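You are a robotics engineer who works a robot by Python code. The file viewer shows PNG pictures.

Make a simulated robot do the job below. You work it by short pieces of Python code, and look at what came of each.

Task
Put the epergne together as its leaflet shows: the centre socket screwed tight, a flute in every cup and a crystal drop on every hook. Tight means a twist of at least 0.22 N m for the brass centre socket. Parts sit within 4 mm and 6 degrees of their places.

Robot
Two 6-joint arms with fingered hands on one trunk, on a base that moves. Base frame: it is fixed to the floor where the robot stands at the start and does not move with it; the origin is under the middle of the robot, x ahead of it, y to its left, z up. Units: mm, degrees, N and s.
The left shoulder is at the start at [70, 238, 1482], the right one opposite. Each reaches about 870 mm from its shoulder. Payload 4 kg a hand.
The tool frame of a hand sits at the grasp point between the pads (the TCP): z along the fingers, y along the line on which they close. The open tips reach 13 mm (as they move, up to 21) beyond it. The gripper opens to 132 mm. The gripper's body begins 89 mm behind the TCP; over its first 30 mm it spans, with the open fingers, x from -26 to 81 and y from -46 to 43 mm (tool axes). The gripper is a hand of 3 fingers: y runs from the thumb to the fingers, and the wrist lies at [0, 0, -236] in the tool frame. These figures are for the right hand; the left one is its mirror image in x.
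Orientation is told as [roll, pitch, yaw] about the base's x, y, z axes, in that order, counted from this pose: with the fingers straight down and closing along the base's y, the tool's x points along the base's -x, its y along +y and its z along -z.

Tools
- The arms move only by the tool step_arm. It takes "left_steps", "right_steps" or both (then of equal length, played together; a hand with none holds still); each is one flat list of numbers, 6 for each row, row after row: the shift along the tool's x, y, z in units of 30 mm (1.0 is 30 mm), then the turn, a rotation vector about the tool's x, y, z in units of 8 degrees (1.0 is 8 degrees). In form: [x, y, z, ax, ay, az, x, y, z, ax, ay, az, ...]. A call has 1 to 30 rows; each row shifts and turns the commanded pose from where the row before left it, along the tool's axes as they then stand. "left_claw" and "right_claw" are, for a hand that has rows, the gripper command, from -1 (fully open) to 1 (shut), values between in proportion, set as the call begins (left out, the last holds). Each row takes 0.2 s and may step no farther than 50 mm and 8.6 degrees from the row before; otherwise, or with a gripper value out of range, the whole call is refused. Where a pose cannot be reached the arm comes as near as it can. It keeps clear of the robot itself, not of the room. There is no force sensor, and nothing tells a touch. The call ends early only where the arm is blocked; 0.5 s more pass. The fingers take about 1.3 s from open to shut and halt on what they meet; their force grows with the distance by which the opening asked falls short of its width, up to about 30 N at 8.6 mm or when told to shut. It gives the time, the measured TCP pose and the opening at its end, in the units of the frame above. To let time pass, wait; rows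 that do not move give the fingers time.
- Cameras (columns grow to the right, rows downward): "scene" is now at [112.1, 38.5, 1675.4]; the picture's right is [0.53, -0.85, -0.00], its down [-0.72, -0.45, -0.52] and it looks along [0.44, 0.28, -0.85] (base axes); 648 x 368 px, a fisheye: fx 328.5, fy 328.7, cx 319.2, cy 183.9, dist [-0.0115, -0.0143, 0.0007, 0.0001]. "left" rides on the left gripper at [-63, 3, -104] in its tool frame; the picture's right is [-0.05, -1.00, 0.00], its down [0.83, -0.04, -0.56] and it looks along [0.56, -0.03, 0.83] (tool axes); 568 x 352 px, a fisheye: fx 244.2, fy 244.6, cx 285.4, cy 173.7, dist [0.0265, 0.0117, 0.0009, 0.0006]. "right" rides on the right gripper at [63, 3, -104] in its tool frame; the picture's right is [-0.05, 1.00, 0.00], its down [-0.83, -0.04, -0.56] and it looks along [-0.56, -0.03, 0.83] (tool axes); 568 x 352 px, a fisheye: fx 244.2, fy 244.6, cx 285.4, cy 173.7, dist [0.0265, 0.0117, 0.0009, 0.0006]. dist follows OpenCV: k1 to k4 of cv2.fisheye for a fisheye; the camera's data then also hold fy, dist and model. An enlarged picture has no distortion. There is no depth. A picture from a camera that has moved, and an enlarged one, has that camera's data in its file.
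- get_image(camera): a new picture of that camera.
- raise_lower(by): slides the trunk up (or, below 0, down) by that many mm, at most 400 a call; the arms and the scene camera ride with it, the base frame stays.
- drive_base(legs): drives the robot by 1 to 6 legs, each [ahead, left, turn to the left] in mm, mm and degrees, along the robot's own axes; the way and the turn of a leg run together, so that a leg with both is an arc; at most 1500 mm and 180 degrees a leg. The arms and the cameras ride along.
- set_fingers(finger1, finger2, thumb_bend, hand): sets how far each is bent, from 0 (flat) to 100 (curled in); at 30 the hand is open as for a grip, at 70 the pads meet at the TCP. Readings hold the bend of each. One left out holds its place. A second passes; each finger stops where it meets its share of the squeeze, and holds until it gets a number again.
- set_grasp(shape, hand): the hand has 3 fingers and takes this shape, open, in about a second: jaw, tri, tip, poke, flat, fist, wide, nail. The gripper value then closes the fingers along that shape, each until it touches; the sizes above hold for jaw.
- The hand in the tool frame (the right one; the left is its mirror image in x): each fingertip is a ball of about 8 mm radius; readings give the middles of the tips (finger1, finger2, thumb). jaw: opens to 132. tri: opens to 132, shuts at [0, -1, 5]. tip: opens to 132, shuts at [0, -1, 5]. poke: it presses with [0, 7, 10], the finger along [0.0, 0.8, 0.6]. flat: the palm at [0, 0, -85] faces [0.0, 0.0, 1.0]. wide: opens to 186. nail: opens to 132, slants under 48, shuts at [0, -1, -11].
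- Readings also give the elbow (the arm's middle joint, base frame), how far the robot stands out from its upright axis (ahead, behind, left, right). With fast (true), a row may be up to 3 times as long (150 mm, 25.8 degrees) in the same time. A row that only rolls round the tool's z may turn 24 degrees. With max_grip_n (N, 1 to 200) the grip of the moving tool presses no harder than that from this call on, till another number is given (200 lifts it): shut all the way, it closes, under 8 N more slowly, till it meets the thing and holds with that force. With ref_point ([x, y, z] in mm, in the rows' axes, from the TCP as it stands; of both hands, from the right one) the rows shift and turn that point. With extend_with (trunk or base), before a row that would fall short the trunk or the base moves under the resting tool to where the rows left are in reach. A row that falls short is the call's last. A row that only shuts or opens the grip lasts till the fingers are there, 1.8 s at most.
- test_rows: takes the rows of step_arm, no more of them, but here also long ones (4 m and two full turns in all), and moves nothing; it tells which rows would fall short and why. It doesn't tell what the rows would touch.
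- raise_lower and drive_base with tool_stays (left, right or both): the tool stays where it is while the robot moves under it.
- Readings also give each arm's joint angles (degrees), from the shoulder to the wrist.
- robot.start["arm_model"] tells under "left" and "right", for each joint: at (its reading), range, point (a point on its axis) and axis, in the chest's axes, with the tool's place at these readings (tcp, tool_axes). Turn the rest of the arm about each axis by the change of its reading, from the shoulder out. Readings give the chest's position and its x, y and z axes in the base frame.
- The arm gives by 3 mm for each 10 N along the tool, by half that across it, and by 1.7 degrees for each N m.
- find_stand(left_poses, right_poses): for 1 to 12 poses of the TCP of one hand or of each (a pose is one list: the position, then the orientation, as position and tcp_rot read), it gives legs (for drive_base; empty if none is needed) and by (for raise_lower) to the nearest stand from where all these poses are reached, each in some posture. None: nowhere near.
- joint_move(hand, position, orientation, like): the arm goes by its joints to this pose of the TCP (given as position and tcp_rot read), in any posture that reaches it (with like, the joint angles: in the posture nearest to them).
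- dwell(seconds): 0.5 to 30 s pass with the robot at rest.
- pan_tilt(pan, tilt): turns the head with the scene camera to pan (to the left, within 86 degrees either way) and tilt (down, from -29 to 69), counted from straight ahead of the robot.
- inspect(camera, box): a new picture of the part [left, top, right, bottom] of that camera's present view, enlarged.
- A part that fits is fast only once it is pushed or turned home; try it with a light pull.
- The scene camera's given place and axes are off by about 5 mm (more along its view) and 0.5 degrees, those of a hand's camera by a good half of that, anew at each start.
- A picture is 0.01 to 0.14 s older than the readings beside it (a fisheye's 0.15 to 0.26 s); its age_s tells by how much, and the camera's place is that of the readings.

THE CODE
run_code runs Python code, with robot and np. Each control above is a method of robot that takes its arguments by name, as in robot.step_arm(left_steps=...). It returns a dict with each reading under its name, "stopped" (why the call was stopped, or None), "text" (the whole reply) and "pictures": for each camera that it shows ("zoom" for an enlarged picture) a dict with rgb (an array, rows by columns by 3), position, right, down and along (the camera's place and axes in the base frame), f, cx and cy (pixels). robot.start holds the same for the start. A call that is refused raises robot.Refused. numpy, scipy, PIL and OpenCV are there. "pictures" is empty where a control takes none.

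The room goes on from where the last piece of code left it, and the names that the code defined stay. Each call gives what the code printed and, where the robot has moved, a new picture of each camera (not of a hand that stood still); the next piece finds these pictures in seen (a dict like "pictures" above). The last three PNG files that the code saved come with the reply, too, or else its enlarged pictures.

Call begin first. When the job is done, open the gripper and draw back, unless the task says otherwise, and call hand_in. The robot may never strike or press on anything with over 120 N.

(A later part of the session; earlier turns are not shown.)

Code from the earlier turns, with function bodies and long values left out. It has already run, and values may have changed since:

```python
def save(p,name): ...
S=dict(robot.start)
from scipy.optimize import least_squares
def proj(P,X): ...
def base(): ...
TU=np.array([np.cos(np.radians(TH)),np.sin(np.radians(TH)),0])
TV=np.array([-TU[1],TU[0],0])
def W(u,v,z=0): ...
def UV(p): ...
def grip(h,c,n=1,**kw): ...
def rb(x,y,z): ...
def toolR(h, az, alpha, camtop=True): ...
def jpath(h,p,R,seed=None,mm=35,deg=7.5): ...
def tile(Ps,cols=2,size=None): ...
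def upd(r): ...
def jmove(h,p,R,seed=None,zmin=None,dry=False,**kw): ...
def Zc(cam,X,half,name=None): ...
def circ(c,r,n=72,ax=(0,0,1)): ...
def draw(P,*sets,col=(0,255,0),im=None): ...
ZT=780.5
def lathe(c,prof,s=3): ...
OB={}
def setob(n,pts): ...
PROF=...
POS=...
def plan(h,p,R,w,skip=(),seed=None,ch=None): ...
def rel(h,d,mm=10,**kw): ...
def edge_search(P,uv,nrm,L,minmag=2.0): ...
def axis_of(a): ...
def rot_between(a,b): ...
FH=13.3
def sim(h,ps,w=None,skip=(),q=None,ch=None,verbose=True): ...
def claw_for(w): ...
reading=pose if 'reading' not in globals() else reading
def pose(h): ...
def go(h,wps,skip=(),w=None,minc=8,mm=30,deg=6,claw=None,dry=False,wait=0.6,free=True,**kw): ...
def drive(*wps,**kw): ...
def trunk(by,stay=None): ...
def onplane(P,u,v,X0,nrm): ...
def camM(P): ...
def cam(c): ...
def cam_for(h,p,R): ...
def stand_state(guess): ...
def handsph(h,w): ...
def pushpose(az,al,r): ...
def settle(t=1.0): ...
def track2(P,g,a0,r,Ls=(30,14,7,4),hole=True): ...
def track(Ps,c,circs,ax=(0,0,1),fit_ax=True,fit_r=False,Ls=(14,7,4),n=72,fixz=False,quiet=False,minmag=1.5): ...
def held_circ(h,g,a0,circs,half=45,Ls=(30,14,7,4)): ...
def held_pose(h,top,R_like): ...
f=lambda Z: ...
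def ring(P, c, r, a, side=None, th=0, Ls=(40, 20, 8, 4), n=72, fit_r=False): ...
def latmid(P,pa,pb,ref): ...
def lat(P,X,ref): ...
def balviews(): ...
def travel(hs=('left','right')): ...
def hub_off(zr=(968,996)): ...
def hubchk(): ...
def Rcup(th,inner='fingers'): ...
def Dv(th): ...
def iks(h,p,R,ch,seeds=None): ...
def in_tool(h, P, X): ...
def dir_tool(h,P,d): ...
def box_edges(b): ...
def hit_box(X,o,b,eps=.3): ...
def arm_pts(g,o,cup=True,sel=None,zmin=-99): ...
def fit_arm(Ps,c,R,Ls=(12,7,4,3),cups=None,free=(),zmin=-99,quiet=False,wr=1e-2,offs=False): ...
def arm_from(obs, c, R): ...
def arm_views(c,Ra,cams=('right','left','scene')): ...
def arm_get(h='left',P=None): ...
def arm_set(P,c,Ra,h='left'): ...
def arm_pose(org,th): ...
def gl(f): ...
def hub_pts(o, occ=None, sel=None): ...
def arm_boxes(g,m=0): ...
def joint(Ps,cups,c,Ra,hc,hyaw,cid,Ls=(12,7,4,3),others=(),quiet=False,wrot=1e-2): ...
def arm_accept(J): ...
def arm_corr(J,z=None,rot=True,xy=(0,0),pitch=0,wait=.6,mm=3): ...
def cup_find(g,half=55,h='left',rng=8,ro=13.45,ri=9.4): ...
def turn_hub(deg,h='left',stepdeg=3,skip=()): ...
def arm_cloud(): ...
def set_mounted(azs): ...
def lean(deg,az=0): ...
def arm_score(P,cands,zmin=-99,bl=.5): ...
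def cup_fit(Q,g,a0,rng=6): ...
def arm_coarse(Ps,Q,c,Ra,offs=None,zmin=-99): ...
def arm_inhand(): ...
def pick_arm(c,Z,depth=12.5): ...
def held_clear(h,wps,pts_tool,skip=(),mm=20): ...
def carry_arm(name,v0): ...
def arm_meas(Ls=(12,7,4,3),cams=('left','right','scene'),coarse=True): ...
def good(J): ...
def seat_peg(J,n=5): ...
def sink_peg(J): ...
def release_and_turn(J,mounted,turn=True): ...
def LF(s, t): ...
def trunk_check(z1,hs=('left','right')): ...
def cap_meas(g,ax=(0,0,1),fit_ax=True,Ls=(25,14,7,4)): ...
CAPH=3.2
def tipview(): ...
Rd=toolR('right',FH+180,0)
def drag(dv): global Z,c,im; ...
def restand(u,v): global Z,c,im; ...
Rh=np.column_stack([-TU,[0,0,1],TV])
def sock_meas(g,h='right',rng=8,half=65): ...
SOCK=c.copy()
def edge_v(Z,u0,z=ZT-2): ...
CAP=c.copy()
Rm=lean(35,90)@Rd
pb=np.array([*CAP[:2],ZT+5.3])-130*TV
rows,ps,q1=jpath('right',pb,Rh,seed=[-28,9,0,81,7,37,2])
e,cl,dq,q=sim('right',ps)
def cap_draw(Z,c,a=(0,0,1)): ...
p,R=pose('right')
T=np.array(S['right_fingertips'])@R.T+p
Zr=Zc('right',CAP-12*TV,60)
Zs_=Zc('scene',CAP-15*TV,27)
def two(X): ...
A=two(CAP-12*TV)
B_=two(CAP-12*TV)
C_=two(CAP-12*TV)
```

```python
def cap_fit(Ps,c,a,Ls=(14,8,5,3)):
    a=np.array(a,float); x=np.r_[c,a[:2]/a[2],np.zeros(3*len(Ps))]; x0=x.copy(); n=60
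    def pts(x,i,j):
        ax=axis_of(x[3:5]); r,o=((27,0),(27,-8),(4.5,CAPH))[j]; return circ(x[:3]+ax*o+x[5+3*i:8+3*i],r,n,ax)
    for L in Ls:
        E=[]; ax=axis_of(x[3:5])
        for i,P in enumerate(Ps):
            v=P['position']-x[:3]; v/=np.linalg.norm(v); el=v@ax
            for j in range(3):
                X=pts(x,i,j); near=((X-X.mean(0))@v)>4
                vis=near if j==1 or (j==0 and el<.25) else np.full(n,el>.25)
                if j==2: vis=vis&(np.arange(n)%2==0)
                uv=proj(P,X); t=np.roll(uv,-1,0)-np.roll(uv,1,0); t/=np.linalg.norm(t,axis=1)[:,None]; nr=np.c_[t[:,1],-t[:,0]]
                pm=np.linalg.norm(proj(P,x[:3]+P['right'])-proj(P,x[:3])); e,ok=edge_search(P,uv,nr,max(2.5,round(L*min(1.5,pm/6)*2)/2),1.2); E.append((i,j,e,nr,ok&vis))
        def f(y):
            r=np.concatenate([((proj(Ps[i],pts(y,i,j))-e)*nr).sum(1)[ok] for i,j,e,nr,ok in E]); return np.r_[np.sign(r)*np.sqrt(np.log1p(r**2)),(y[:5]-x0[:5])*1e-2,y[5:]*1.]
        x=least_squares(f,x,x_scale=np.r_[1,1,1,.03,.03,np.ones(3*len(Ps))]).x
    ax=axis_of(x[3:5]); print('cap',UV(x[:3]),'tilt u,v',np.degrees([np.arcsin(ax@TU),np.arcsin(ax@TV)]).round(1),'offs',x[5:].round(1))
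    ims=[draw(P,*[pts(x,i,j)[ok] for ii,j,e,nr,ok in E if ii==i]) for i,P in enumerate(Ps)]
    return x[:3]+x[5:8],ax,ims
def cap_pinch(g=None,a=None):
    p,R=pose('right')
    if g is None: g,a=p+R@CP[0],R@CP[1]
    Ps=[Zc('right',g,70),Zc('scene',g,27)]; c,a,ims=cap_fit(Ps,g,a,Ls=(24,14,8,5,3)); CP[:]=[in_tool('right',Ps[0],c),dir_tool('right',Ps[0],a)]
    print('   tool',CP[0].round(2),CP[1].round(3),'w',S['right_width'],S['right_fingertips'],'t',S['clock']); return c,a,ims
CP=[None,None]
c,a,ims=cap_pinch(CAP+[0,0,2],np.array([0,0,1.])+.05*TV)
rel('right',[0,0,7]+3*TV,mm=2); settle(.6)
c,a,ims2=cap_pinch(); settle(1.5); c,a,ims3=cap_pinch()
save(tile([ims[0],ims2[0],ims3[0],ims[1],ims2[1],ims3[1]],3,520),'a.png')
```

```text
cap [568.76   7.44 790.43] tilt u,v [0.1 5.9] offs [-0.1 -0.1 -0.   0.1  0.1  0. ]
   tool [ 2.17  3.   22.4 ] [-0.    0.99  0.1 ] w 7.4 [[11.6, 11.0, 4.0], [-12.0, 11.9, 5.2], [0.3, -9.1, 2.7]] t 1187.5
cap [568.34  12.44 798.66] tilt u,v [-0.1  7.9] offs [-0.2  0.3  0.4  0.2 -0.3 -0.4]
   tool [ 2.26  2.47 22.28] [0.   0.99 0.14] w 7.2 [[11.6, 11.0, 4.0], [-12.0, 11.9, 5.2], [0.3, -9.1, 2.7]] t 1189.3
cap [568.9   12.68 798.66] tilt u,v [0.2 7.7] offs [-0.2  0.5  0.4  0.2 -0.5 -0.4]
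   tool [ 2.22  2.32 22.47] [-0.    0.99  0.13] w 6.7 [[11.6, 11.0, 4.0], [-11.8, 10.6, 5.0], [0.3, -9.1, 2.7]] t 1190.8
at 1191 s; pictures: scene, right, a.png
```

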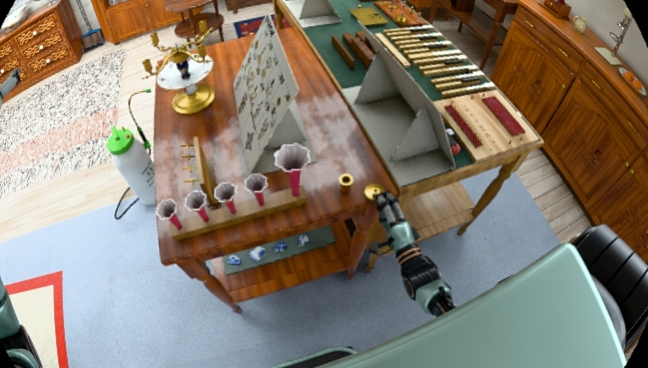

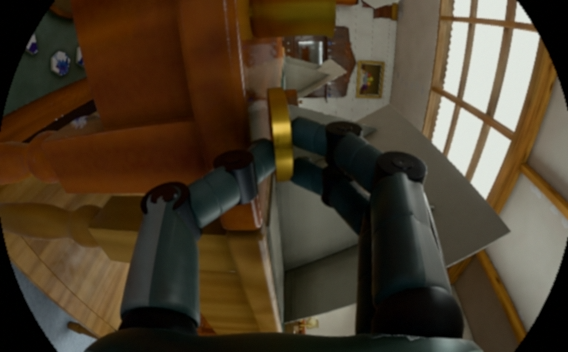

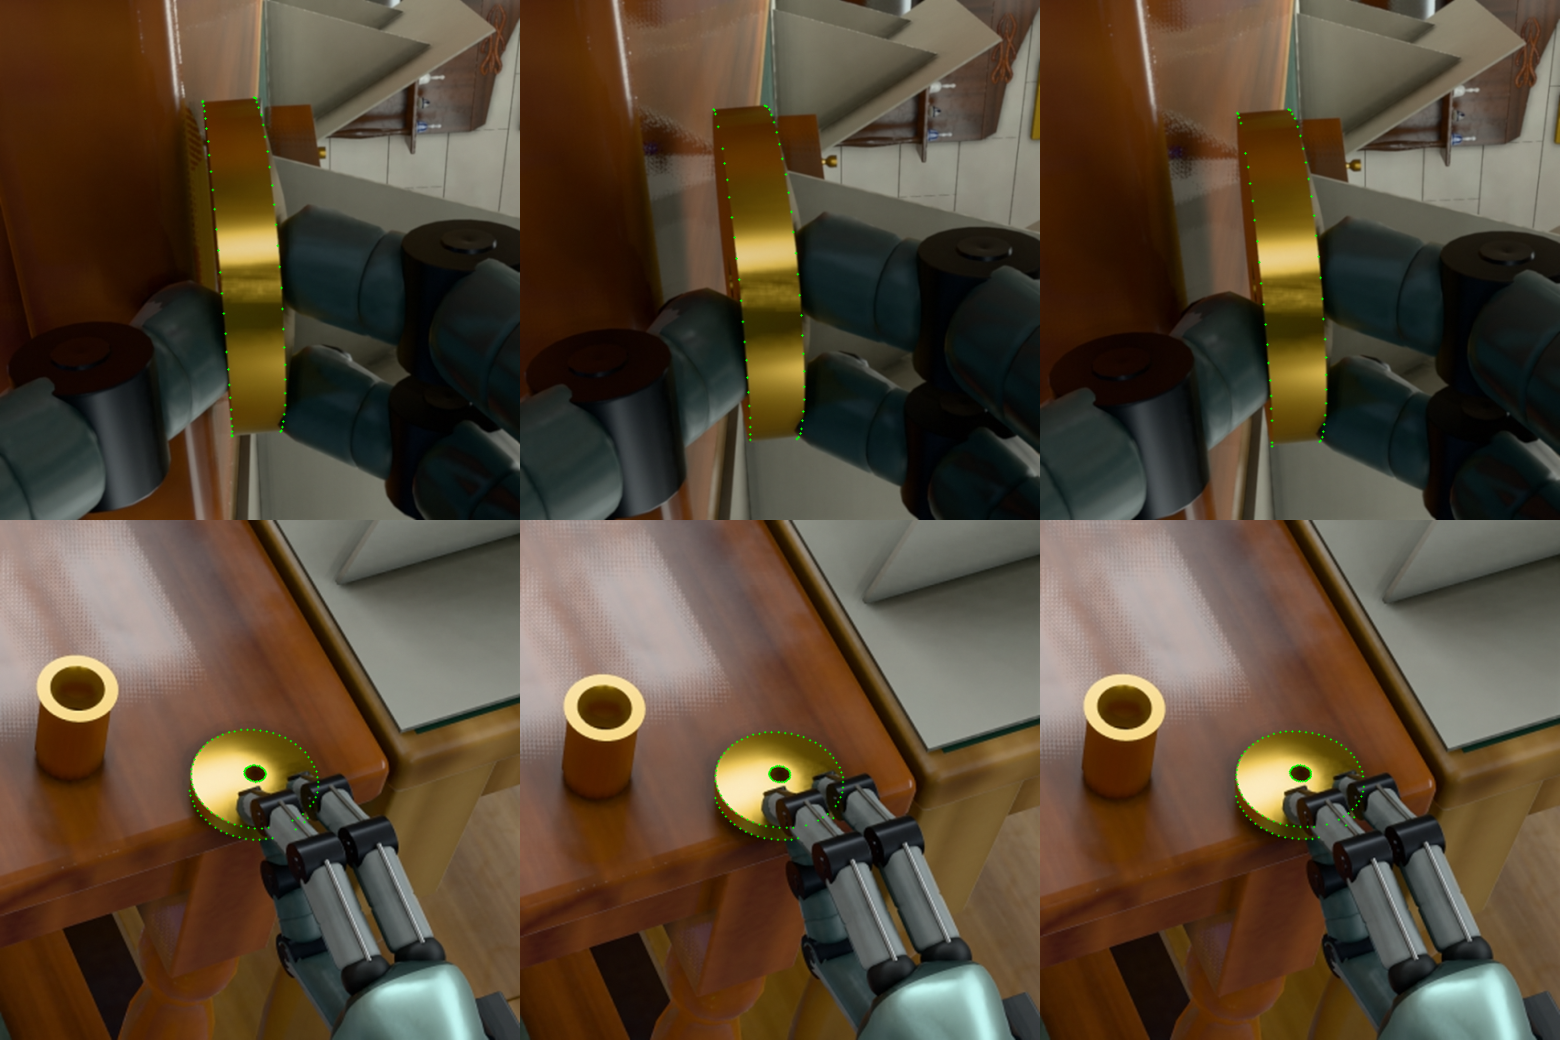

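```python
def cap_pose(top,Rlike):
    R=rot_between(Rlike@CP[1],[0,0,1])@Rlike; return np.array(top)-R@CP[0],R
p,R=pose('right'); tgt=np.array([*SOCK[:2],830.5+8+5])-8*TV
p1,R1=cap_pose(tgt,R); p2,R2=cap_pose(np.array([*c[:2],850.])+10*TV,R)
go('right',[(p+[0,0,30]+4*TV,None,8),(p2,R2,8),(p1+[0,0,7]-4*TV,R1,12),(p1,R1,4)],skip=['cap','socket'],minc=2,deg=3)
c,a,ims=cap_pinch()
Zr=Zc('right',SOCK,70); Zs_=Zc('scene',SOCK,27)
save(tile([draw(Zr,circ(SOCK,17,40,np.array([0,0,1.]))),ims[1]],2,640),'a.png')
```

```text
sim right: n=16 ikerr 0.0 dq 3 qend [-16.   1.  79.   1.  35.  -1.] j1min 1.0 [(-2.9, 'table', 'tbase'), (54.5, 'green', 'ftip'), (93.9, 'fluterack', 'ftip')]
Traceback (most recent call last):
  File "code216", line 6, in <module>
    go('right',[(p+[0,0,30]+4*TV,None,8),(p2,R2,8),(p1+[0,0,7]-4*TV,R1,12),(p1,R1,4)],skip=['cap','socket'],minc=2,deg=3)
    ~~^^^^^^^^^^^^^^^^^^^^^^^^^^^^^^^^^^^^^^^^^^^^^^^^^^^^^^^^^^^^^^^^^^^^^^^^^^^^^^^^^^^^^^^^^^^^^^^^^^^^^^^^^^^^^^^^^^^
  File "code57", line 26, in go
    if e>3 or c<minc or dq>35: raise RuntimeError('path refused by my check')
                               ^^^^^^^^^^^^^^^^^^^^^^^^^^^^^^^^^^^^^^^^^^^^^^
RuntimeError: path refused by my check
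at 1191 s; pictures: none, as the robot has not moved
```

```python
P=cam('right'); P0=dict(cam_for('right',np.zeros(3),np.eye(3))); P0.update({k:P[k] for k in P if k not in('position','right','down','along')})
for q_ in((167,198),(234,160)): print(onplane(P0,*q_,np.array([11.,0,0]),np.array([1.,0,0])))
A_,nm=handsph('right',7); 
for a_,n_ in zip(A_,nm):
    if n_[0]=='t': X=R1@a_[:3]+p1; print(n_,a_.round(0),UV(X).round(0))
```

```text
[ 11.   -38.8  -43.28]
[ 11.   -18.24 -19.12]
ttip [  0. -12.   4.   8.] [503.  26. 827.]
ttip [  0. -15.   0.   8.] [503.  23. 823.]
ttip [  0. -19.  -4.   8.] [503.  19. 819.]
ttip [  0. -23.  -7.   8.] [503.  16. 815.]
ttip [  0. -27. -11.   8.] [503.  13. 810.]
tmid [  0. -27. -11.  12.] [503.  13. 810.]
tmid [  0. -32. -17.  12.] [503.   8. 805.]
tmid [  0. -37. -22.  12.] [503.   3. 799.]
tmid [  0. -42. -28.  12.] [503.  -1. 793.]
tmid [  0. -47. -33.  12.] [503.  -6. 787.]
tmid [  0. -52. -39.  12.] [503. -11. 781.]
tbase [  0. -52. -39.  14.] [503. -11. 781.]
tbase [  0. -48. -47.  14.] [503. -20. 784.]
tbase [  0. -44. -55.  14.] [503. -28. 787.]
tbase [  0. -40. -63.  14.] [503. -37. 790.]
tbase [  0. -36. -72.  14.] [503. -46. 793.]
tbase [  0. -32. -80.  14.] [503. -54. 796.]
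tbase [  0. -28. -88.  14.] [503. -63. 799.]
at 1191 s; pictures: none, as the robot has not moved
```

```python
go('right',[(p+[0,0,30]+4*TV,None,8),(p2,R2,8),(p1+[0,0,7]-4*TV,R1,12),(p1,R1,4)],skip=['cap','socket'],minc=-4,deg=3)
c,a,ims=cap_pinch()
Zr=Zc('right',SOCK,70); Zs_=Zc('scene',SOCK,27)
save(tile([draw(Zr,circ(SOCK,17,40,np.array([0,0,1.]))),ims[1]],2,640),'a.png')
```

```text
sim right: n=16 ikerr 0.0 dq 3 qend [-16.   1.  79.   1.  35.  -1.] j1min 1.0 [(-2.9, 'table', 'tbase'), (54.5, 'green', 'ftip'), (93.9, 'fluterack', 'ftip')]
right at [501.15  20.46 839.4 ] err [-1.4 -0.2  1.2] 0.3 w 6.4
cap [501.1   43.16 843.29] tilt u,v [ 0.  -0.5] offs [-0.4  0.1  0.3  0.4 -0.1 -0.3]
   tool [ 2.14  2.21 22.9 ] [-0.    0.99  0.12] w 6.4 [[11.6, 11.0, 4.0], [-11.8, 10.6, 5.0], [0.3, -9.1, 2.7]] t 1194.9
at 1195 s; pictures: scene, right, a.png
```

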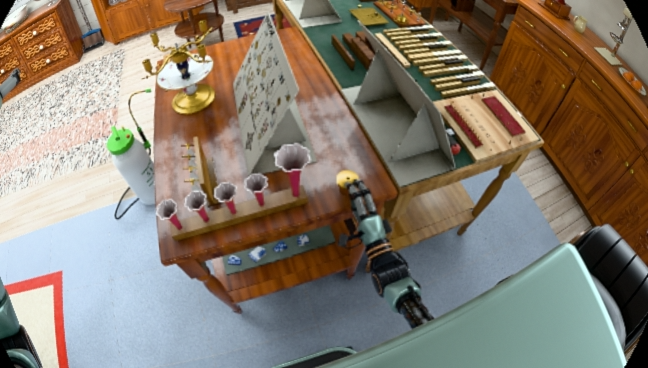

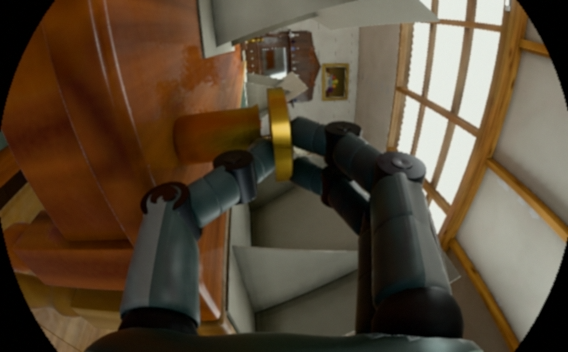

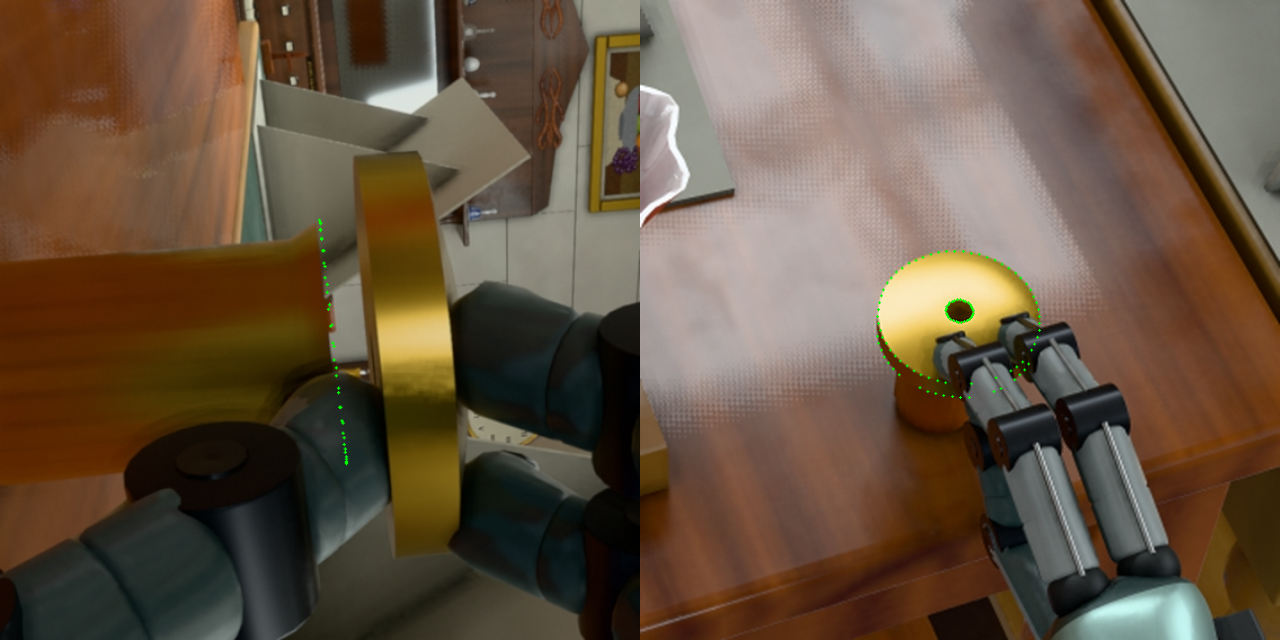

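```python
rel('right',[0,0,-4.9],mm=1); settle(.6); c,a,ims=cap_pinch()
grip('right',claw_for(13),n=3); settle(.5); c,a,ims2=cap_pinch()
assert abs(a[2])>.995
grip('right',claw_for(20),n=2); rel('right',-8*TV,mm=2); rel('right',-50*TV,mm=10); settle(.6)
c,a,ims3=cap_pinch(c,a)
save(tile([ims[0],ims2[0],ims3[0],ims3[1]],2,500),'a.png')
```

```text
cap [501.56  43.85 838.36] tilt u,v [-0.1 -0.5] offs [ 0.   0.3  0.6 -0.  -0.3 -0.6]
   tool [ 2.22  2.14 22.85] [-0.    0.99  0.13] w 6.4 [[11.6, 11.0, 4.0], [-11.8, 10.6, 5.0], [0.3, -9.1, 2.7]] t 1196.7
right width 13.0 bend [67.0, 67.0, 66.0] tips [[11.8, 12.6, 5.1], [-11.9, 13.6, 4.5], [0.9, -12.8, 2.9]]
cap [501.79  45.19 837.74] tilt u,v [-0.1  0.2] offs [ 0.   0.5  0.7 -0.  -0.5 -0.7]
   tool [ 1.93  1.12 24.24] [0.   0.99 0.14] w 13.1 [[11.8, 12.6, 5.1], [-11.9, 13.6, 4.5], [0.9, -12.8, 2.9]] t 1198.6
right width 20.5 bend [64.0, 64.0, 64.0] tips [[11.9, 17.8, 5.3], [-11.7, 17.8, 4.7], [-0.2, -17.9, 2.9]]
cap [500.65  43.22 838.24] tilt u,v [-0.1  0.2] offs [-0.4 -1.   0.1  0.4  1.  -0.1]
   tool [ 3.88 -6.34 77.01] [0.   0.99 0.14] w 19.9 [[11.9, 17.8, 5.3], [-11.7, 17.8, 4.7], [-0.4, -19.7, 4.8]] t 1203.0
at 1203 s; pictures: scene, right, a.png
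```

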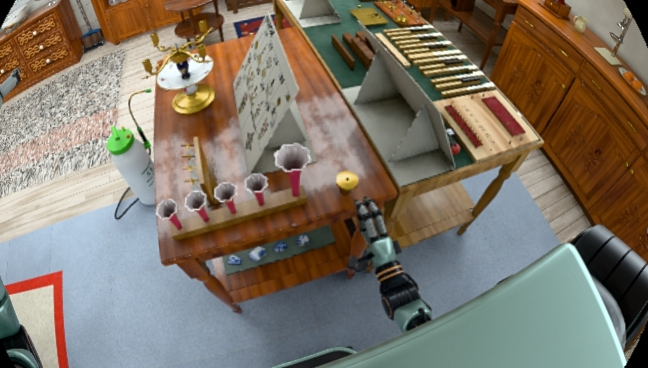

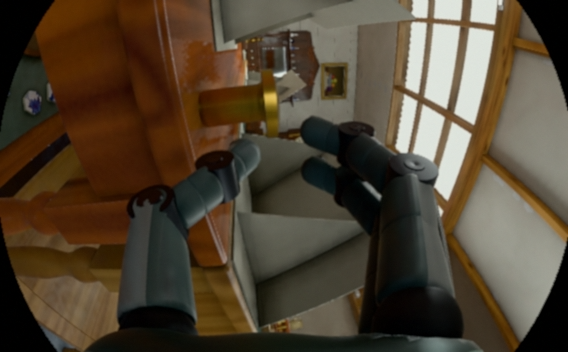

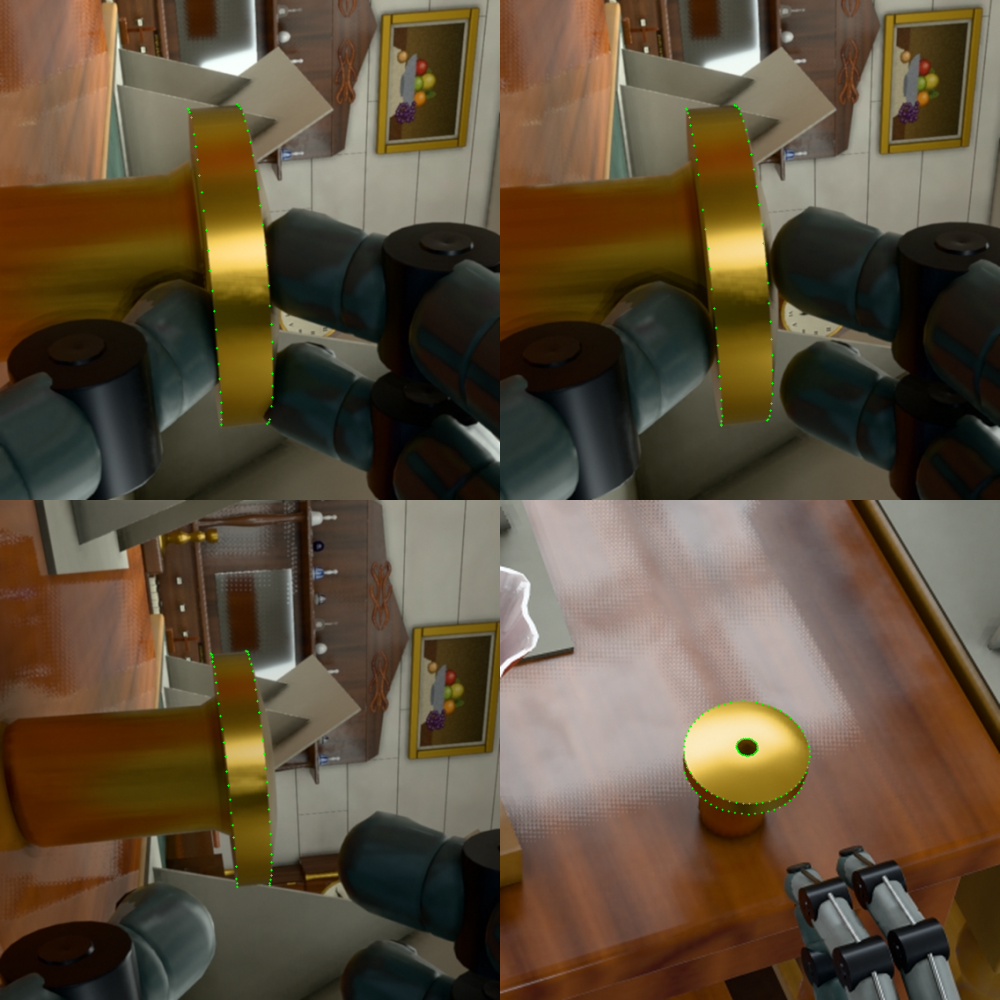

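```python
CAP=c.copy(); POS['cap']=CAP-[0,0,8]; setob('cap',lathe(POS['cap'],PROF['cap']))
p,R=pose('right'); go('right',[(W(545,-120,850),Rh)],minc=-4)
rows,ps,q1=jpath('right',W(560,-110,905),Rm,seed=[-39,42,0,138,12,-60,35]); e,cl,dq,q=sim('right',ps); assert cl>25
jmove('right',W(560,-110,905),Rm,seed=[-39,42,0,138,12,-60,35])
Rc=toolR('right',FH+115,0)
go('right',[(W(535,-20,895),lean(15,90)@toolR('right',FH+140,0)),(np.array([*CAP[:2],868]),Rc)],claw=claw_for(66),w=66,minc=10)
c,a,im,Z=cap_meas(CAP); save(im,'a.png')
```

```text
sim right: n=4 ikerr 0.0 dq 5 qend [-42.   9. 101.  12.  31.  -4.] j1min 1.0 [(57.3, 'table', 'ttip'), (60.9, 'cap', 'ttip'), (78.1, 'socket', 'ttip')]
right at [ 544.07 -120.5   850.  ] err [-0.8 -0.7  0. ] 0.1 w 19.9
sim right: n=9 ikerr 0.0 dq 11 qend [-32.  40. 141.  15. -70.  32.] j1min 9.0 [(71.7, 'cap', 'ftip'), (82.1, 'table', 'ttip'), (91.0, 'socket', 'ftip')]
right p [992.4 -92.5 904.5] rpy [35.   0.  13.4] w 20.0 q [-33.   43.1   0.  141.   15.8 -68.2  35.1] t 1207.1
sim right: n=13 ikerr 0.0 dq 10 qend [  25.    1.   88.    1. -112.   65.] j1min 1.0 [(20.8, 'cap', 'ttip'), (30.1, 'socket', 'ftip'), (42.3, 'tall', 'tbase')]
right at [499.51  43.97 867.2 ] err [-0.9  1.4 -0.8] 0.1 w 65.9
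c [500.27  43.12 837.8 ] tilt u,v [-0.25 -0.04] r [27.   4.5] inl 144 / 144
  tool [ 0.71  1.05 30.63] [-0. -0. -1.] w 65.9 [[12.1, 41.4, 4.5], [-11.5, 41.0, 5.1], [-0.2, -42.2, 4.0]] t 1210.9
at 1211 s; pictures: scene, right, a.png
```

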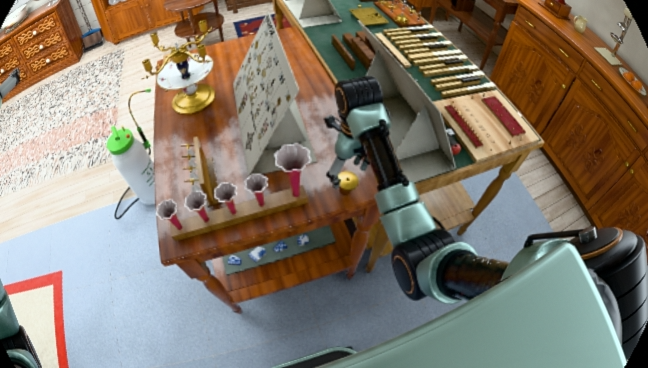

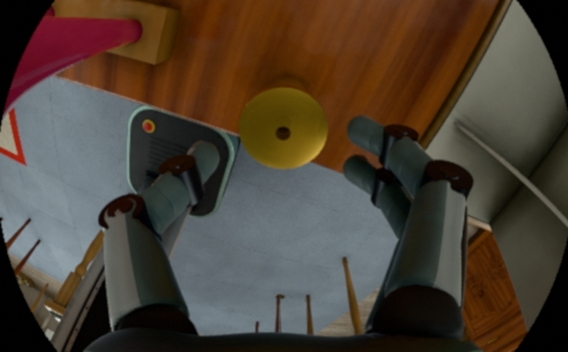

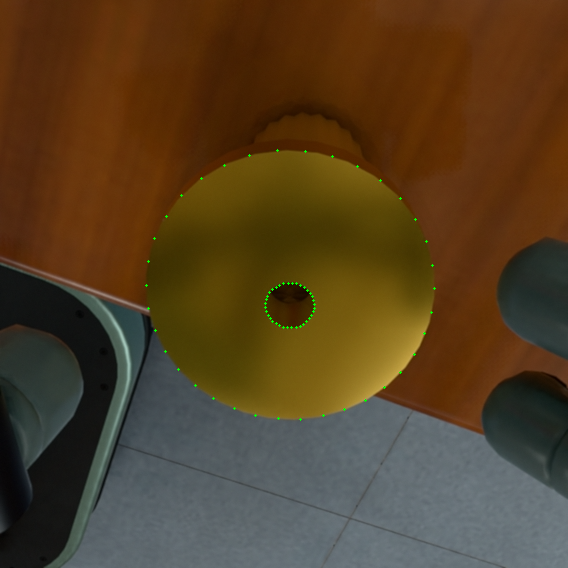

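```python
ct=in_tool('right',Z,c); p,R=pose('right'); d=R@(ct-[0,-1.3,0]); rel('right',[d[0],d[1],0]); rel('right',[0,0,d[2]],mm=7); settle(.6)
c,a,im,Z=cap_meas(c); ct=in_tool('right',Z,c); d=R@(ct-[0,-1.3,0])
if np.linalg.norm(d)>.6: rel('right',d); settle(.5); c,a,im,Z=cap_meas(c)
grip('right',claw_for(45),n=6); settle(.5); c,a,im1,Z=cap_meas(c)
rel('right',[0,0,4],mm=1.4); settle(.6); c,a,im2,Z=cap_meas(c+[0,0,4]); settle(3); c,a,im3,Z=cap_meas(c)
save(tile([im1,im2,im3,Zc('scene',c,27)],2,500),'a.png')
```

```text
c [501.52  43.37 836.95] tilt u,v [-0.24  0.16] r [27.   4.5] inl 144 / 144
  tool [-0.14 -2.13 -0.34] [ 0. -0. -1.] w 65.9 [[12.1, 41.4, 4.5], [-11.5, 41.0, 5.1], [-0.2, -42.2, 4.0]] t 1213.3
c [501.51  43.37 836.83] tilt u,v [-0.22  0.19] r [27.   4.5] inl 144 / 144
  tool [ 0.18 -2.04 -0.12] [ 0. -0. -1.] w 65.9 [[12.1, 41.4, 4.5], [-11.5, 41.0, 5.1], [-0.2, -42.2, 4.0]] t 1214.2
right width 46.5 bend [55.0, 56.0, 56.0] tips [[12.1, 32.5, 5.0], [-12.1, 32.0, 4.8], [-0.6, -31.5, 5.0]]
c [504.94  44.87 836.85] tilt u,v [-0.36  0.2 ] r [27.   4.5] inl 142 / 143
  tool [0.14 1.58 0.16] [ 0. -0. -1.] w 46.7 [[12.1, 32.5, 5.0], [-12.1, 32.0, 4.8], [-0.6, -31.5, 5.0]] t 1217.1
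c [503.82  46.02 840.37] tilt u,v [-0.11  0.17] r [27.   4.5] inl 143 / 143
  tool [0.12 1.48 0.55] [ 0. -0. -1.] w 46.7 [[12.1, 32.5, 5.0], [-12.1, 32.0, 4.8], [-0.6, -31.5, 5.0]] t 1218.9
c [503.81  46.01 840.37] tilt u,v [-0.12  0.19] r [27.   4.5] inl 142 / 144
  tool [0.12 1.47 0.55] [ 0. -0. -1.] w 46.7 [[12.1, 32.5, 5.0], [-12.1, 32.0, 4.8], [-0.6, -31.5, 5.0]] t 1221.9
at 1222 s; pictures: scene, right, a.png
```

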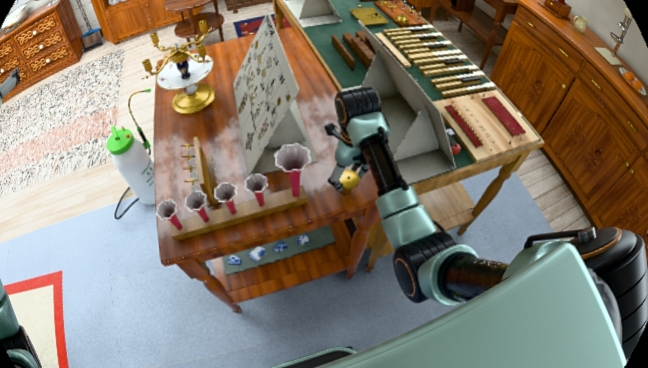

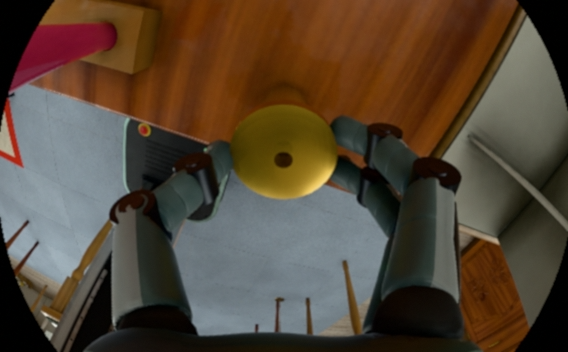

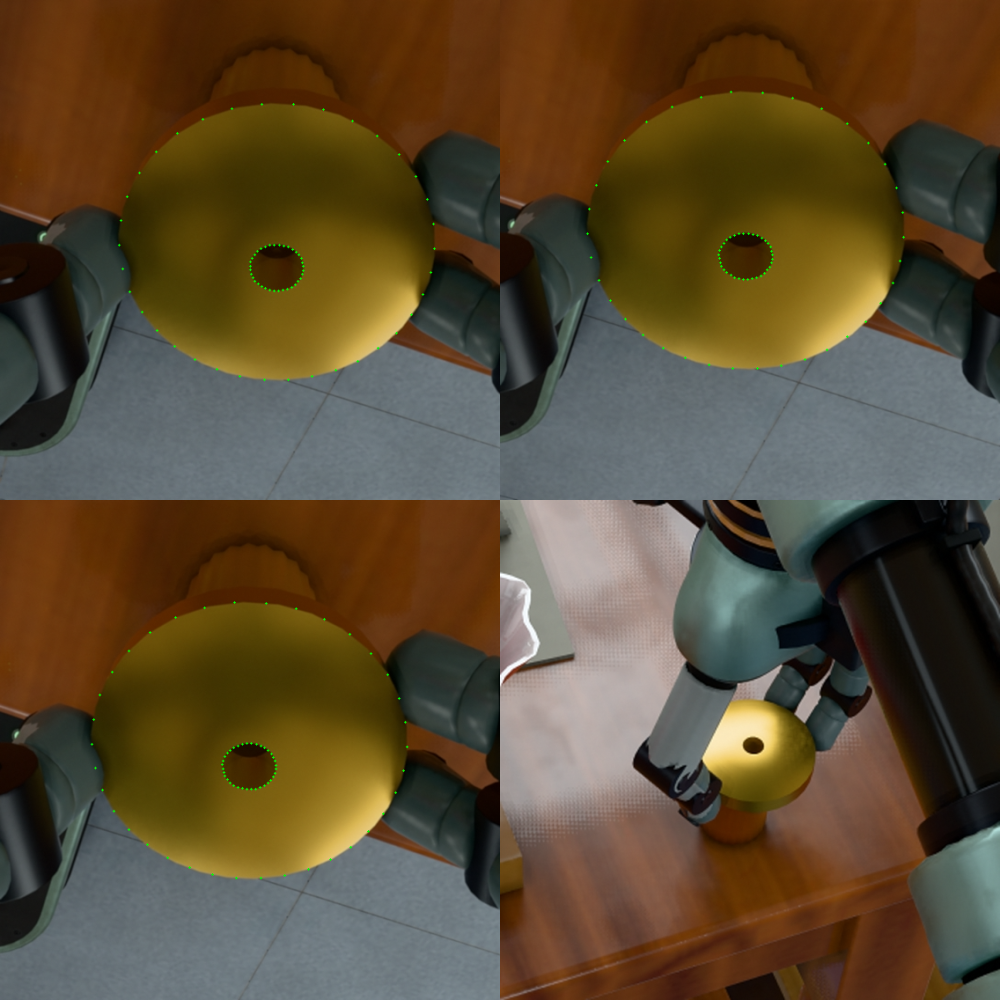

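```python
CH=[in_tool('right',Z,c),dir_tool('right',Z,a)]
def cap_held(show=False):
    P0=cam_for('right',np.zeros(3),np.eye(3)); p,R=pose('right'); Z=Zc('right',p+R@CH[0],80)
    Zt=dict(Z); M=camM(P0)@camM(cam('right')).T
    Zt.update(position=P0['position'],right=M@Z['right'],down=M@Z['down'],along=M@Z['along'])
    F=np.diag([1.,-1,-1]); Zt.update({k:F@Zt[k] for k in('position','right','down','along')})
    c,a,im=track([Zt],F@CH[0],[(27,0),(4.5,CAPH)],F@CH[1],Ls=(16,10,6,4),quiet=True); CH[:]=[F@c,F@a]
    print('cap in hand',CH[0].round(2),np.degrees(CH[1][:2]).round(1),'w',S['right_width'],'t',S['clock']); return im[0]
im0=cap_held()
trunk(1482-S['chest position'][2]); OB.pop('cap'); im1=cap_held()
Rcar=lean(75,90)@Rd
go('right',[(W(520,40,1075),lean(25,90)@toolR('right',FH+140,0)),(W(500,50,1150),Rcar)],mm=25,deg=5); im2=cap_held()
travel(('left',)); im3=cap_held()
save(tile([im0,im1,im2,im3],4,380),'a.png')
```

```text
cap in hand [0.12 1.47 0.57] [ 0.1 -0.1] w 46.7 t 1221.9
chest z 1480.0 L [-156.35  158.83 1486.5 ] R [ 501.76   44.77 1030.5 ]
cap in hand [0.12 1.46 0.61] [ 0.2 -0.1] w 46.7 t 1225.4
sim right: n=21 ikerr 0.0 dq 6 qend [-18.   1. 122.  -1. -29.   2.] j1min -2.0 [(97.1, 'tall', 'ttip'), (110.9, 'leaflet', 'cam'), (117.1, 'leaflet2', 'fbase')]
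right at [ 499.98   49.41 1149.5 ] err [ 0.1 -0.6 -0.5] 0.1 w 46.8
cap in hand [0.15 1.13 0.68] [ 0.2 -0.2] w 46.8 t 1230.7
sim left: n=14 ikerr 0.0 dq 5 qend [-16.   6. 134.  11. -63.  85.] j1min 6.0 [(239.5, 'flute0', 'ftip'), (249.6, 'flute1', 'ttip'), (269.4, 'flute2', 'ttip')]
left at [  40.63    1.49 1154.4 ] err [ 0.3 -0.4  2.8] 0.1 w 64.1
cap in hand [0.16 1.16 0.61] [ 0.2 -0.3] w 46.8 t 1234.7
at 1235 s; pictures: scene, right, left, a.png
```

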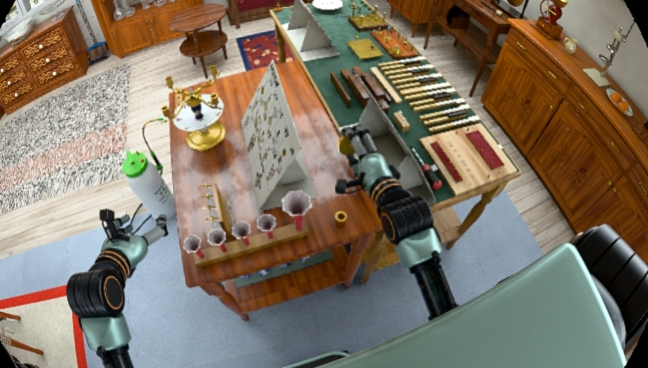

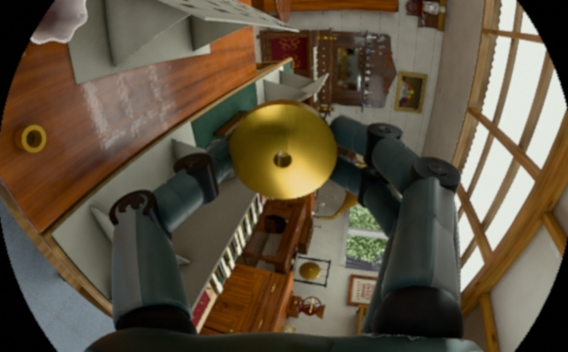

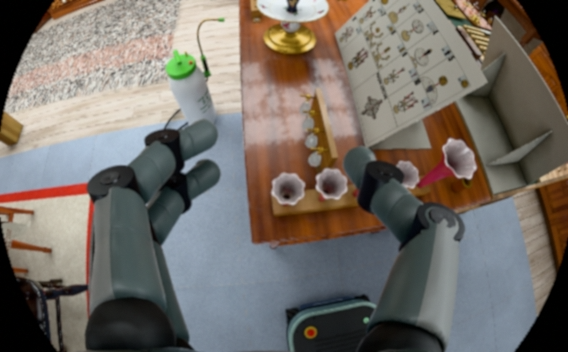

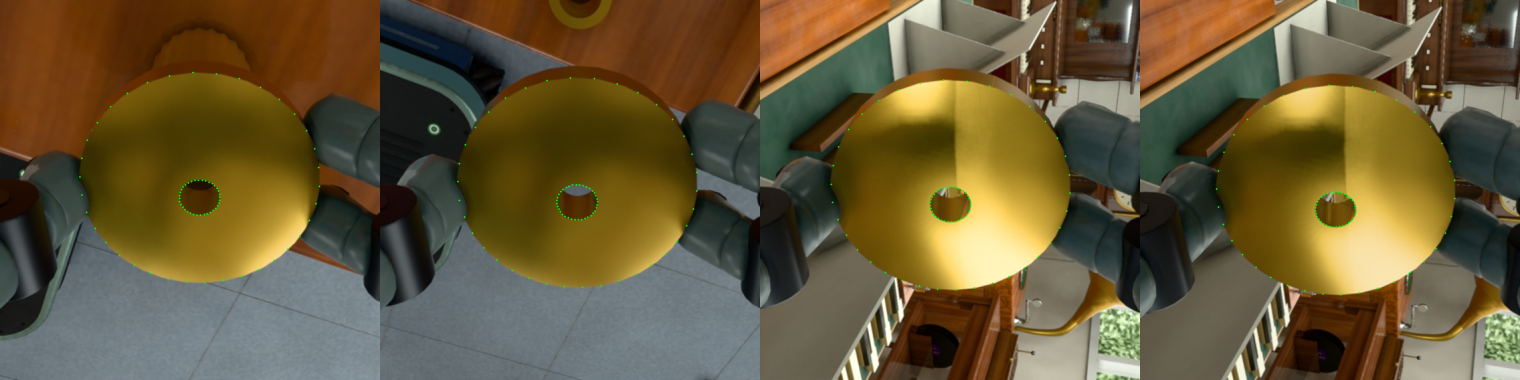

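```python
drive([*W(262,-495)[:2],13.3+45],[*W(330,-410)[:2],13.3+45]); cap_held()
upd(robot.pan_tilt(pan=25,tilt=60)); settle(.6)
print(UV(pose('left')[0]))
Rs=toolR('left',FH+45,0)
plan('left',np.array([*SOCK[:2],818]),Rs,50,skip=['socket'])
go('left',[(W(520,60,1080),toolR('left',FH+45,35)),(W(505,48,950),toolR('left',FH+45,8)),(np.array([*SOCK[:2],860]),Rs)],claw=claw_for(54),w=54,minc=12)
c,a,im,Z=sock_meas(SOCK,'left'); save(im,'a.png')
```

```text
base [ 333.12 -405.61] 43.3 t 1239.2
cap in hand [0.   1.17 0.89] [0.2 0.1] w 46.9 t 1239.2
[ 540.24   88.9  1154.4 ]
ik 0.0 [  8.2   -2.3    0.    65.94  -2.32 -74.18  92.41] [(24.0, 'table', 'ftip'), (46.6, 'tall', 'flange'), (57.8, 'fluterack', 'fmid')]
sim left: n=13 ikerr 0.0 dq 7 qend [  6.  -3.  77.  -3. -83.  92.] j1min -11.0 [(22.7, 'socket', 'ttip'), (24.8, 'tall', 'fbase'), (66.0, 'table', 'ftip')]
Traceback (most recent call last):
  File "code223", line 7, in <module>
    go('left',[(W(520,60,1080),toolR('left',FH+45,35)),(W(505,48,950),toolR('left',FH+45,8)),(np.array([*SOCK[:2],860]),Rs)],claw=claw_for(54),w=54,minc=12)
    ~~^^^^^^^^^^^^^^^^^^^^^^^^^^^^^^^^^^^^^^^^^^^^^^^^^^^^^^^^^^^^^^^^^^^^^^^^^^^^^^^^^^^^^^^^^^^^^^^^^^^^^^^^^^^^^^^^^^^^^^^^^^^^^^^^^^^^^^^^^^^^^^^^^^^^^^
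  File "code57", line 27, in go
    rows=rows_from(ps,*pose(h)); tested(h,rows); r=step(h,rows,claw,**kw)
                                 ~~~~~~^^^^^^^^
  File "code21", line 11, in tested
    if 'fall short' in t: raise RuntimeError('NOT MOVED: '+t[:500])
                          ^^^^^^^^^^^^^^^^^^^^^^^^^^^^^^^^^^^^^^^^^
RuntimeError: NOT MOVED: left hand would fall short: row 4 (row 4: the arm would meet the robot's body; short by 14.0 mm and 4.0 degrees; another posture of the arm reaches the last pose; with extend_with the robot looks for a place from which the rows are in reach)
left fingertips at the last pose, as now bent (base frame): [[868.0, 83.0, 855.0], [855.0, 63.0, 855.0], [930.0, 30.0, 855.0]]
at 1241 s; pictures: scene, right, left, 2463_zoom.png
```

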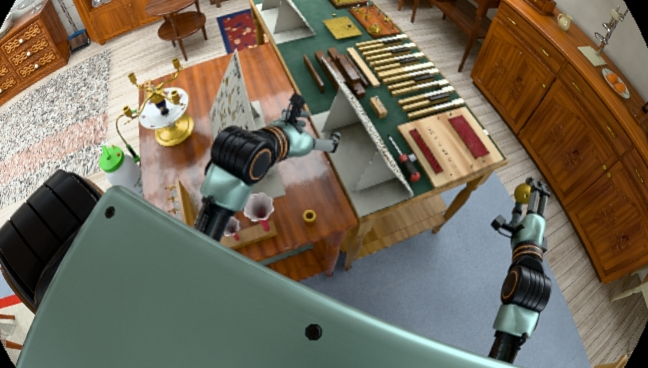

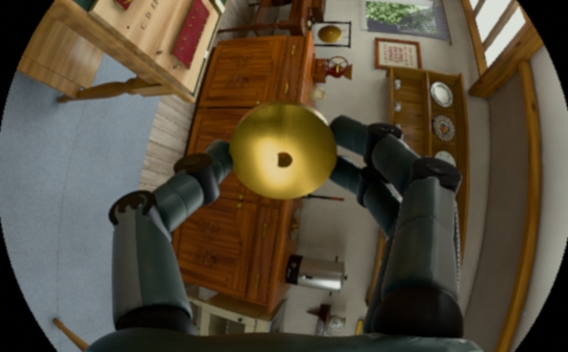

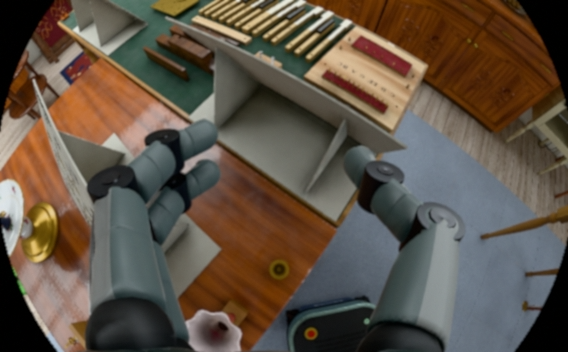

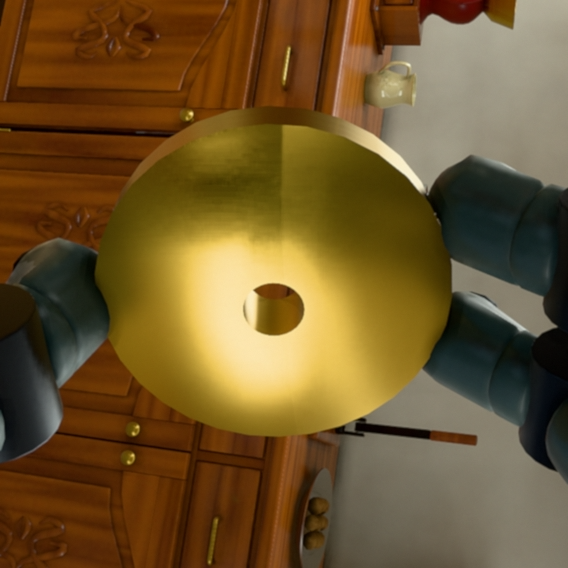

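```python
drive([*W(325,-405)[:2],13.3+33]); upd(robot.pan_tilt(pan=30,tilt=55)); settle(.5)
Rs=toolR('left',FH+65,0)
go('left',[(W(540,55,1080),toolR('left',FH+45,35)),(W(512,46,950),toolR('left',FH+60,8)),(np.array([*SOCK[:2],860]),Rs)],claw=claw_for(54),w=54,minc=12)
c,a,im,Z=sock_meas(SOCK,'left'); save(im,'a.png')
```

```text
base [ 321.17 -409.67] 33.0 t 1243.8
sim left: n=15 ikerr 0.0 dq 6 qend [ -2.   8.  85.   8. -83. 121.] j1min 3.0 [(21.2, 'tall', 'fbase'), (22.7, 'socket', 'ttip'), (66.0, 'table', 'ftip')]
left at [501.27  48.79 860.2 ] err [ 1.3 -1.3  0.2] 0.3 w 53.9
c [500.71  53.16 831.13] tilt u,v [-0.09 -0.29] r [17.  11.4] inl 134 / 140
  tool [-3.15  1.28 31.26] [ 0.  0. -1.] w 53.9 t 1249.4
at 1249 s; pictures: scene, right, left, a.png
```

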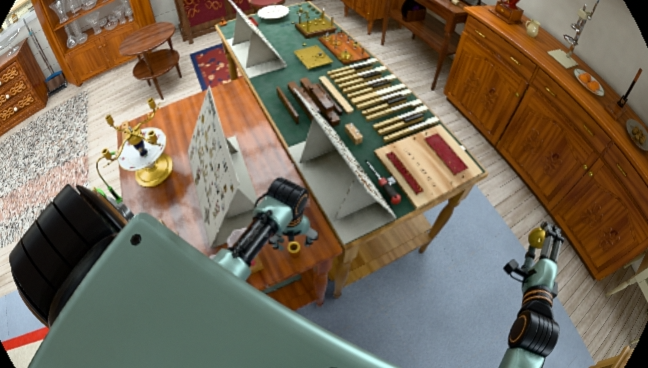

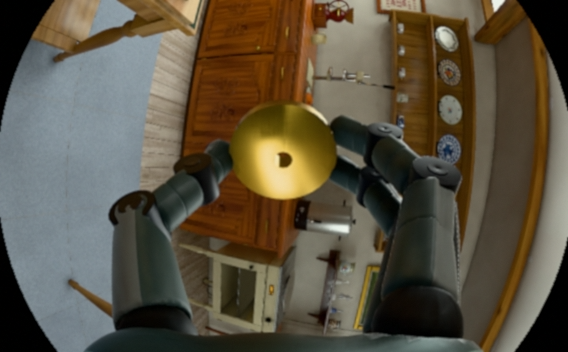

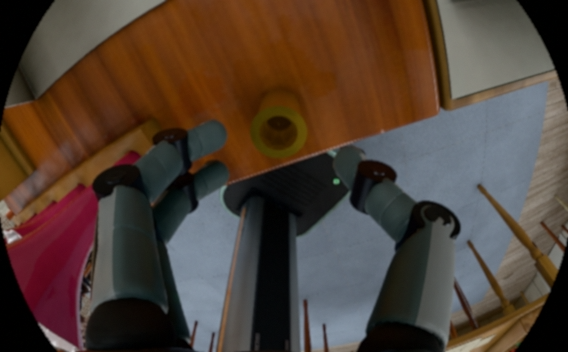

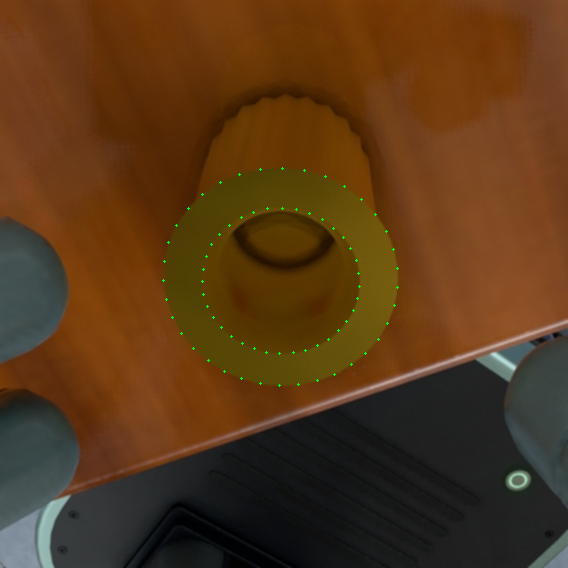

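```python
p,R=pose('left'); ct=in_tool('left',Z,c); d=R@(ct-[0,.5,-10.5]); rel('left',[d[0],d[1],0]); rel('left',[0,0,d[2]],mm=8); settle(.5)
c,a,im0,Z=sock_meas(c,'left'); ct=in_tool('left',Z,c); d=R@(ct-[0,.5,-10.5])
if np.linalg.norm(d)>.7: rel('left',d)
grip('left',claw_for(20),n=6); settle(.5); c,a,im1,Z=sock_meas(c,'left')
rel('left',[0,0,10],mm=3); settle(.5); c,a,im2,Z=sock_meas(c+[0,0,10],'left')
SH=[in_tool('left',Z,c),dir_tool('left',Z,a)]
def held_ring(h,H,circs,half=65):
    P0=cam_for(h,np.zeros(3),np.eye(3)); p,R=pose(h); Z=Zc(h,p+R@H[0],half)
    Zt=dict(Z); M=camM(P0)@camM(cam(h)).T
    Zt.update(position=P0['position'],right=M@Z['right'],down=M@Z['down'],along=M@Z['along'])
    F=np.diag([1.,-1,-1]); Zt.update({k:F@Zt[k] for k in('position','right','down','along')})
    c,a,im=track([Zt],F@H[0],circs,F@H[1],Ls=(20,12,8,5,3),quiet=True); H[:]=[F@c,F@a]
    print(h,'in hand',H[0].round(2),np.degrees(H[1][:2]).round(1),'w',S[h+'_width'],'t',S['clock']); return im[0]
sock_held=lambda: held_ring('left',SH,[(17,0),(11.4,0)])
OB.pop('socket'); p,R=pose('left')
go('left',[(p+[0,0,40]+10*TU,None,15),(W(525,46,960),toolR('left',FH+60,8)),(W(555,55,1090),toolR('left',FH+45,30)),(rb(500,215,1190),toolR('left',base()[2]-10,45))],minc=12)
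im3=sock_held(); cap_held()
save(tile([im0,im1,im2,im3],4,380),'a.png')
```

```text
c [500.42  51.69 828.68] tilt u,v [-0.07  0.1 ] r [17.  11.4] inl 139 / 144
  tool [  1.12   0.22 -10.88] [-0.  0. -1.] w 53.9 t 1252.5
left width 23.3 bend [64.0, 63.0, 63.0] tips [[-11.9, 19.0, 4.9], [12.1, 19.6, 4.3], [0.7, -19.4, 3.7]]
c [499.03  51.92 829.03] tilt u,v [-0.6  -0.14] r [17.  11.4] inl 140 / 144
  tool [  1.21   1.68 -11.72] [ 0.    0.01 -1.  ] w 23.8 t 1255.6
c [499.48  53.59 841.57] tilt u,v [-1.24  0.01] r [17.  11.4] inl 142 / 144
  tool [  1.35   1.94 -11.89] [ 0.01  0.02 -1.  ] w 23.6 t 1257.4
sim left: n=17 ikerr 0.0 dq 6 qend [ -3.   4. 137.  10. -89.  86.] j1min 0.0 [(40.0, 'tall', 'fbase'), (48.0, 'table', 'ftip'), (75.7, 'fluterack', 'fmid')]
left at [ 623.68   43.69 1189.1 ] err [ 0.1  0.8 -0.9] 0.1 w 23.7
left in hand [  1.27   1.88 -11.76] [-0.6  0.9] w 23.7 t 1261.9
cap in hand [-0.01  1.3   0.78] [0.2 0.5] w 46.9 t 1261.9
at 1262 s; pictures: scene, left, a.png
```

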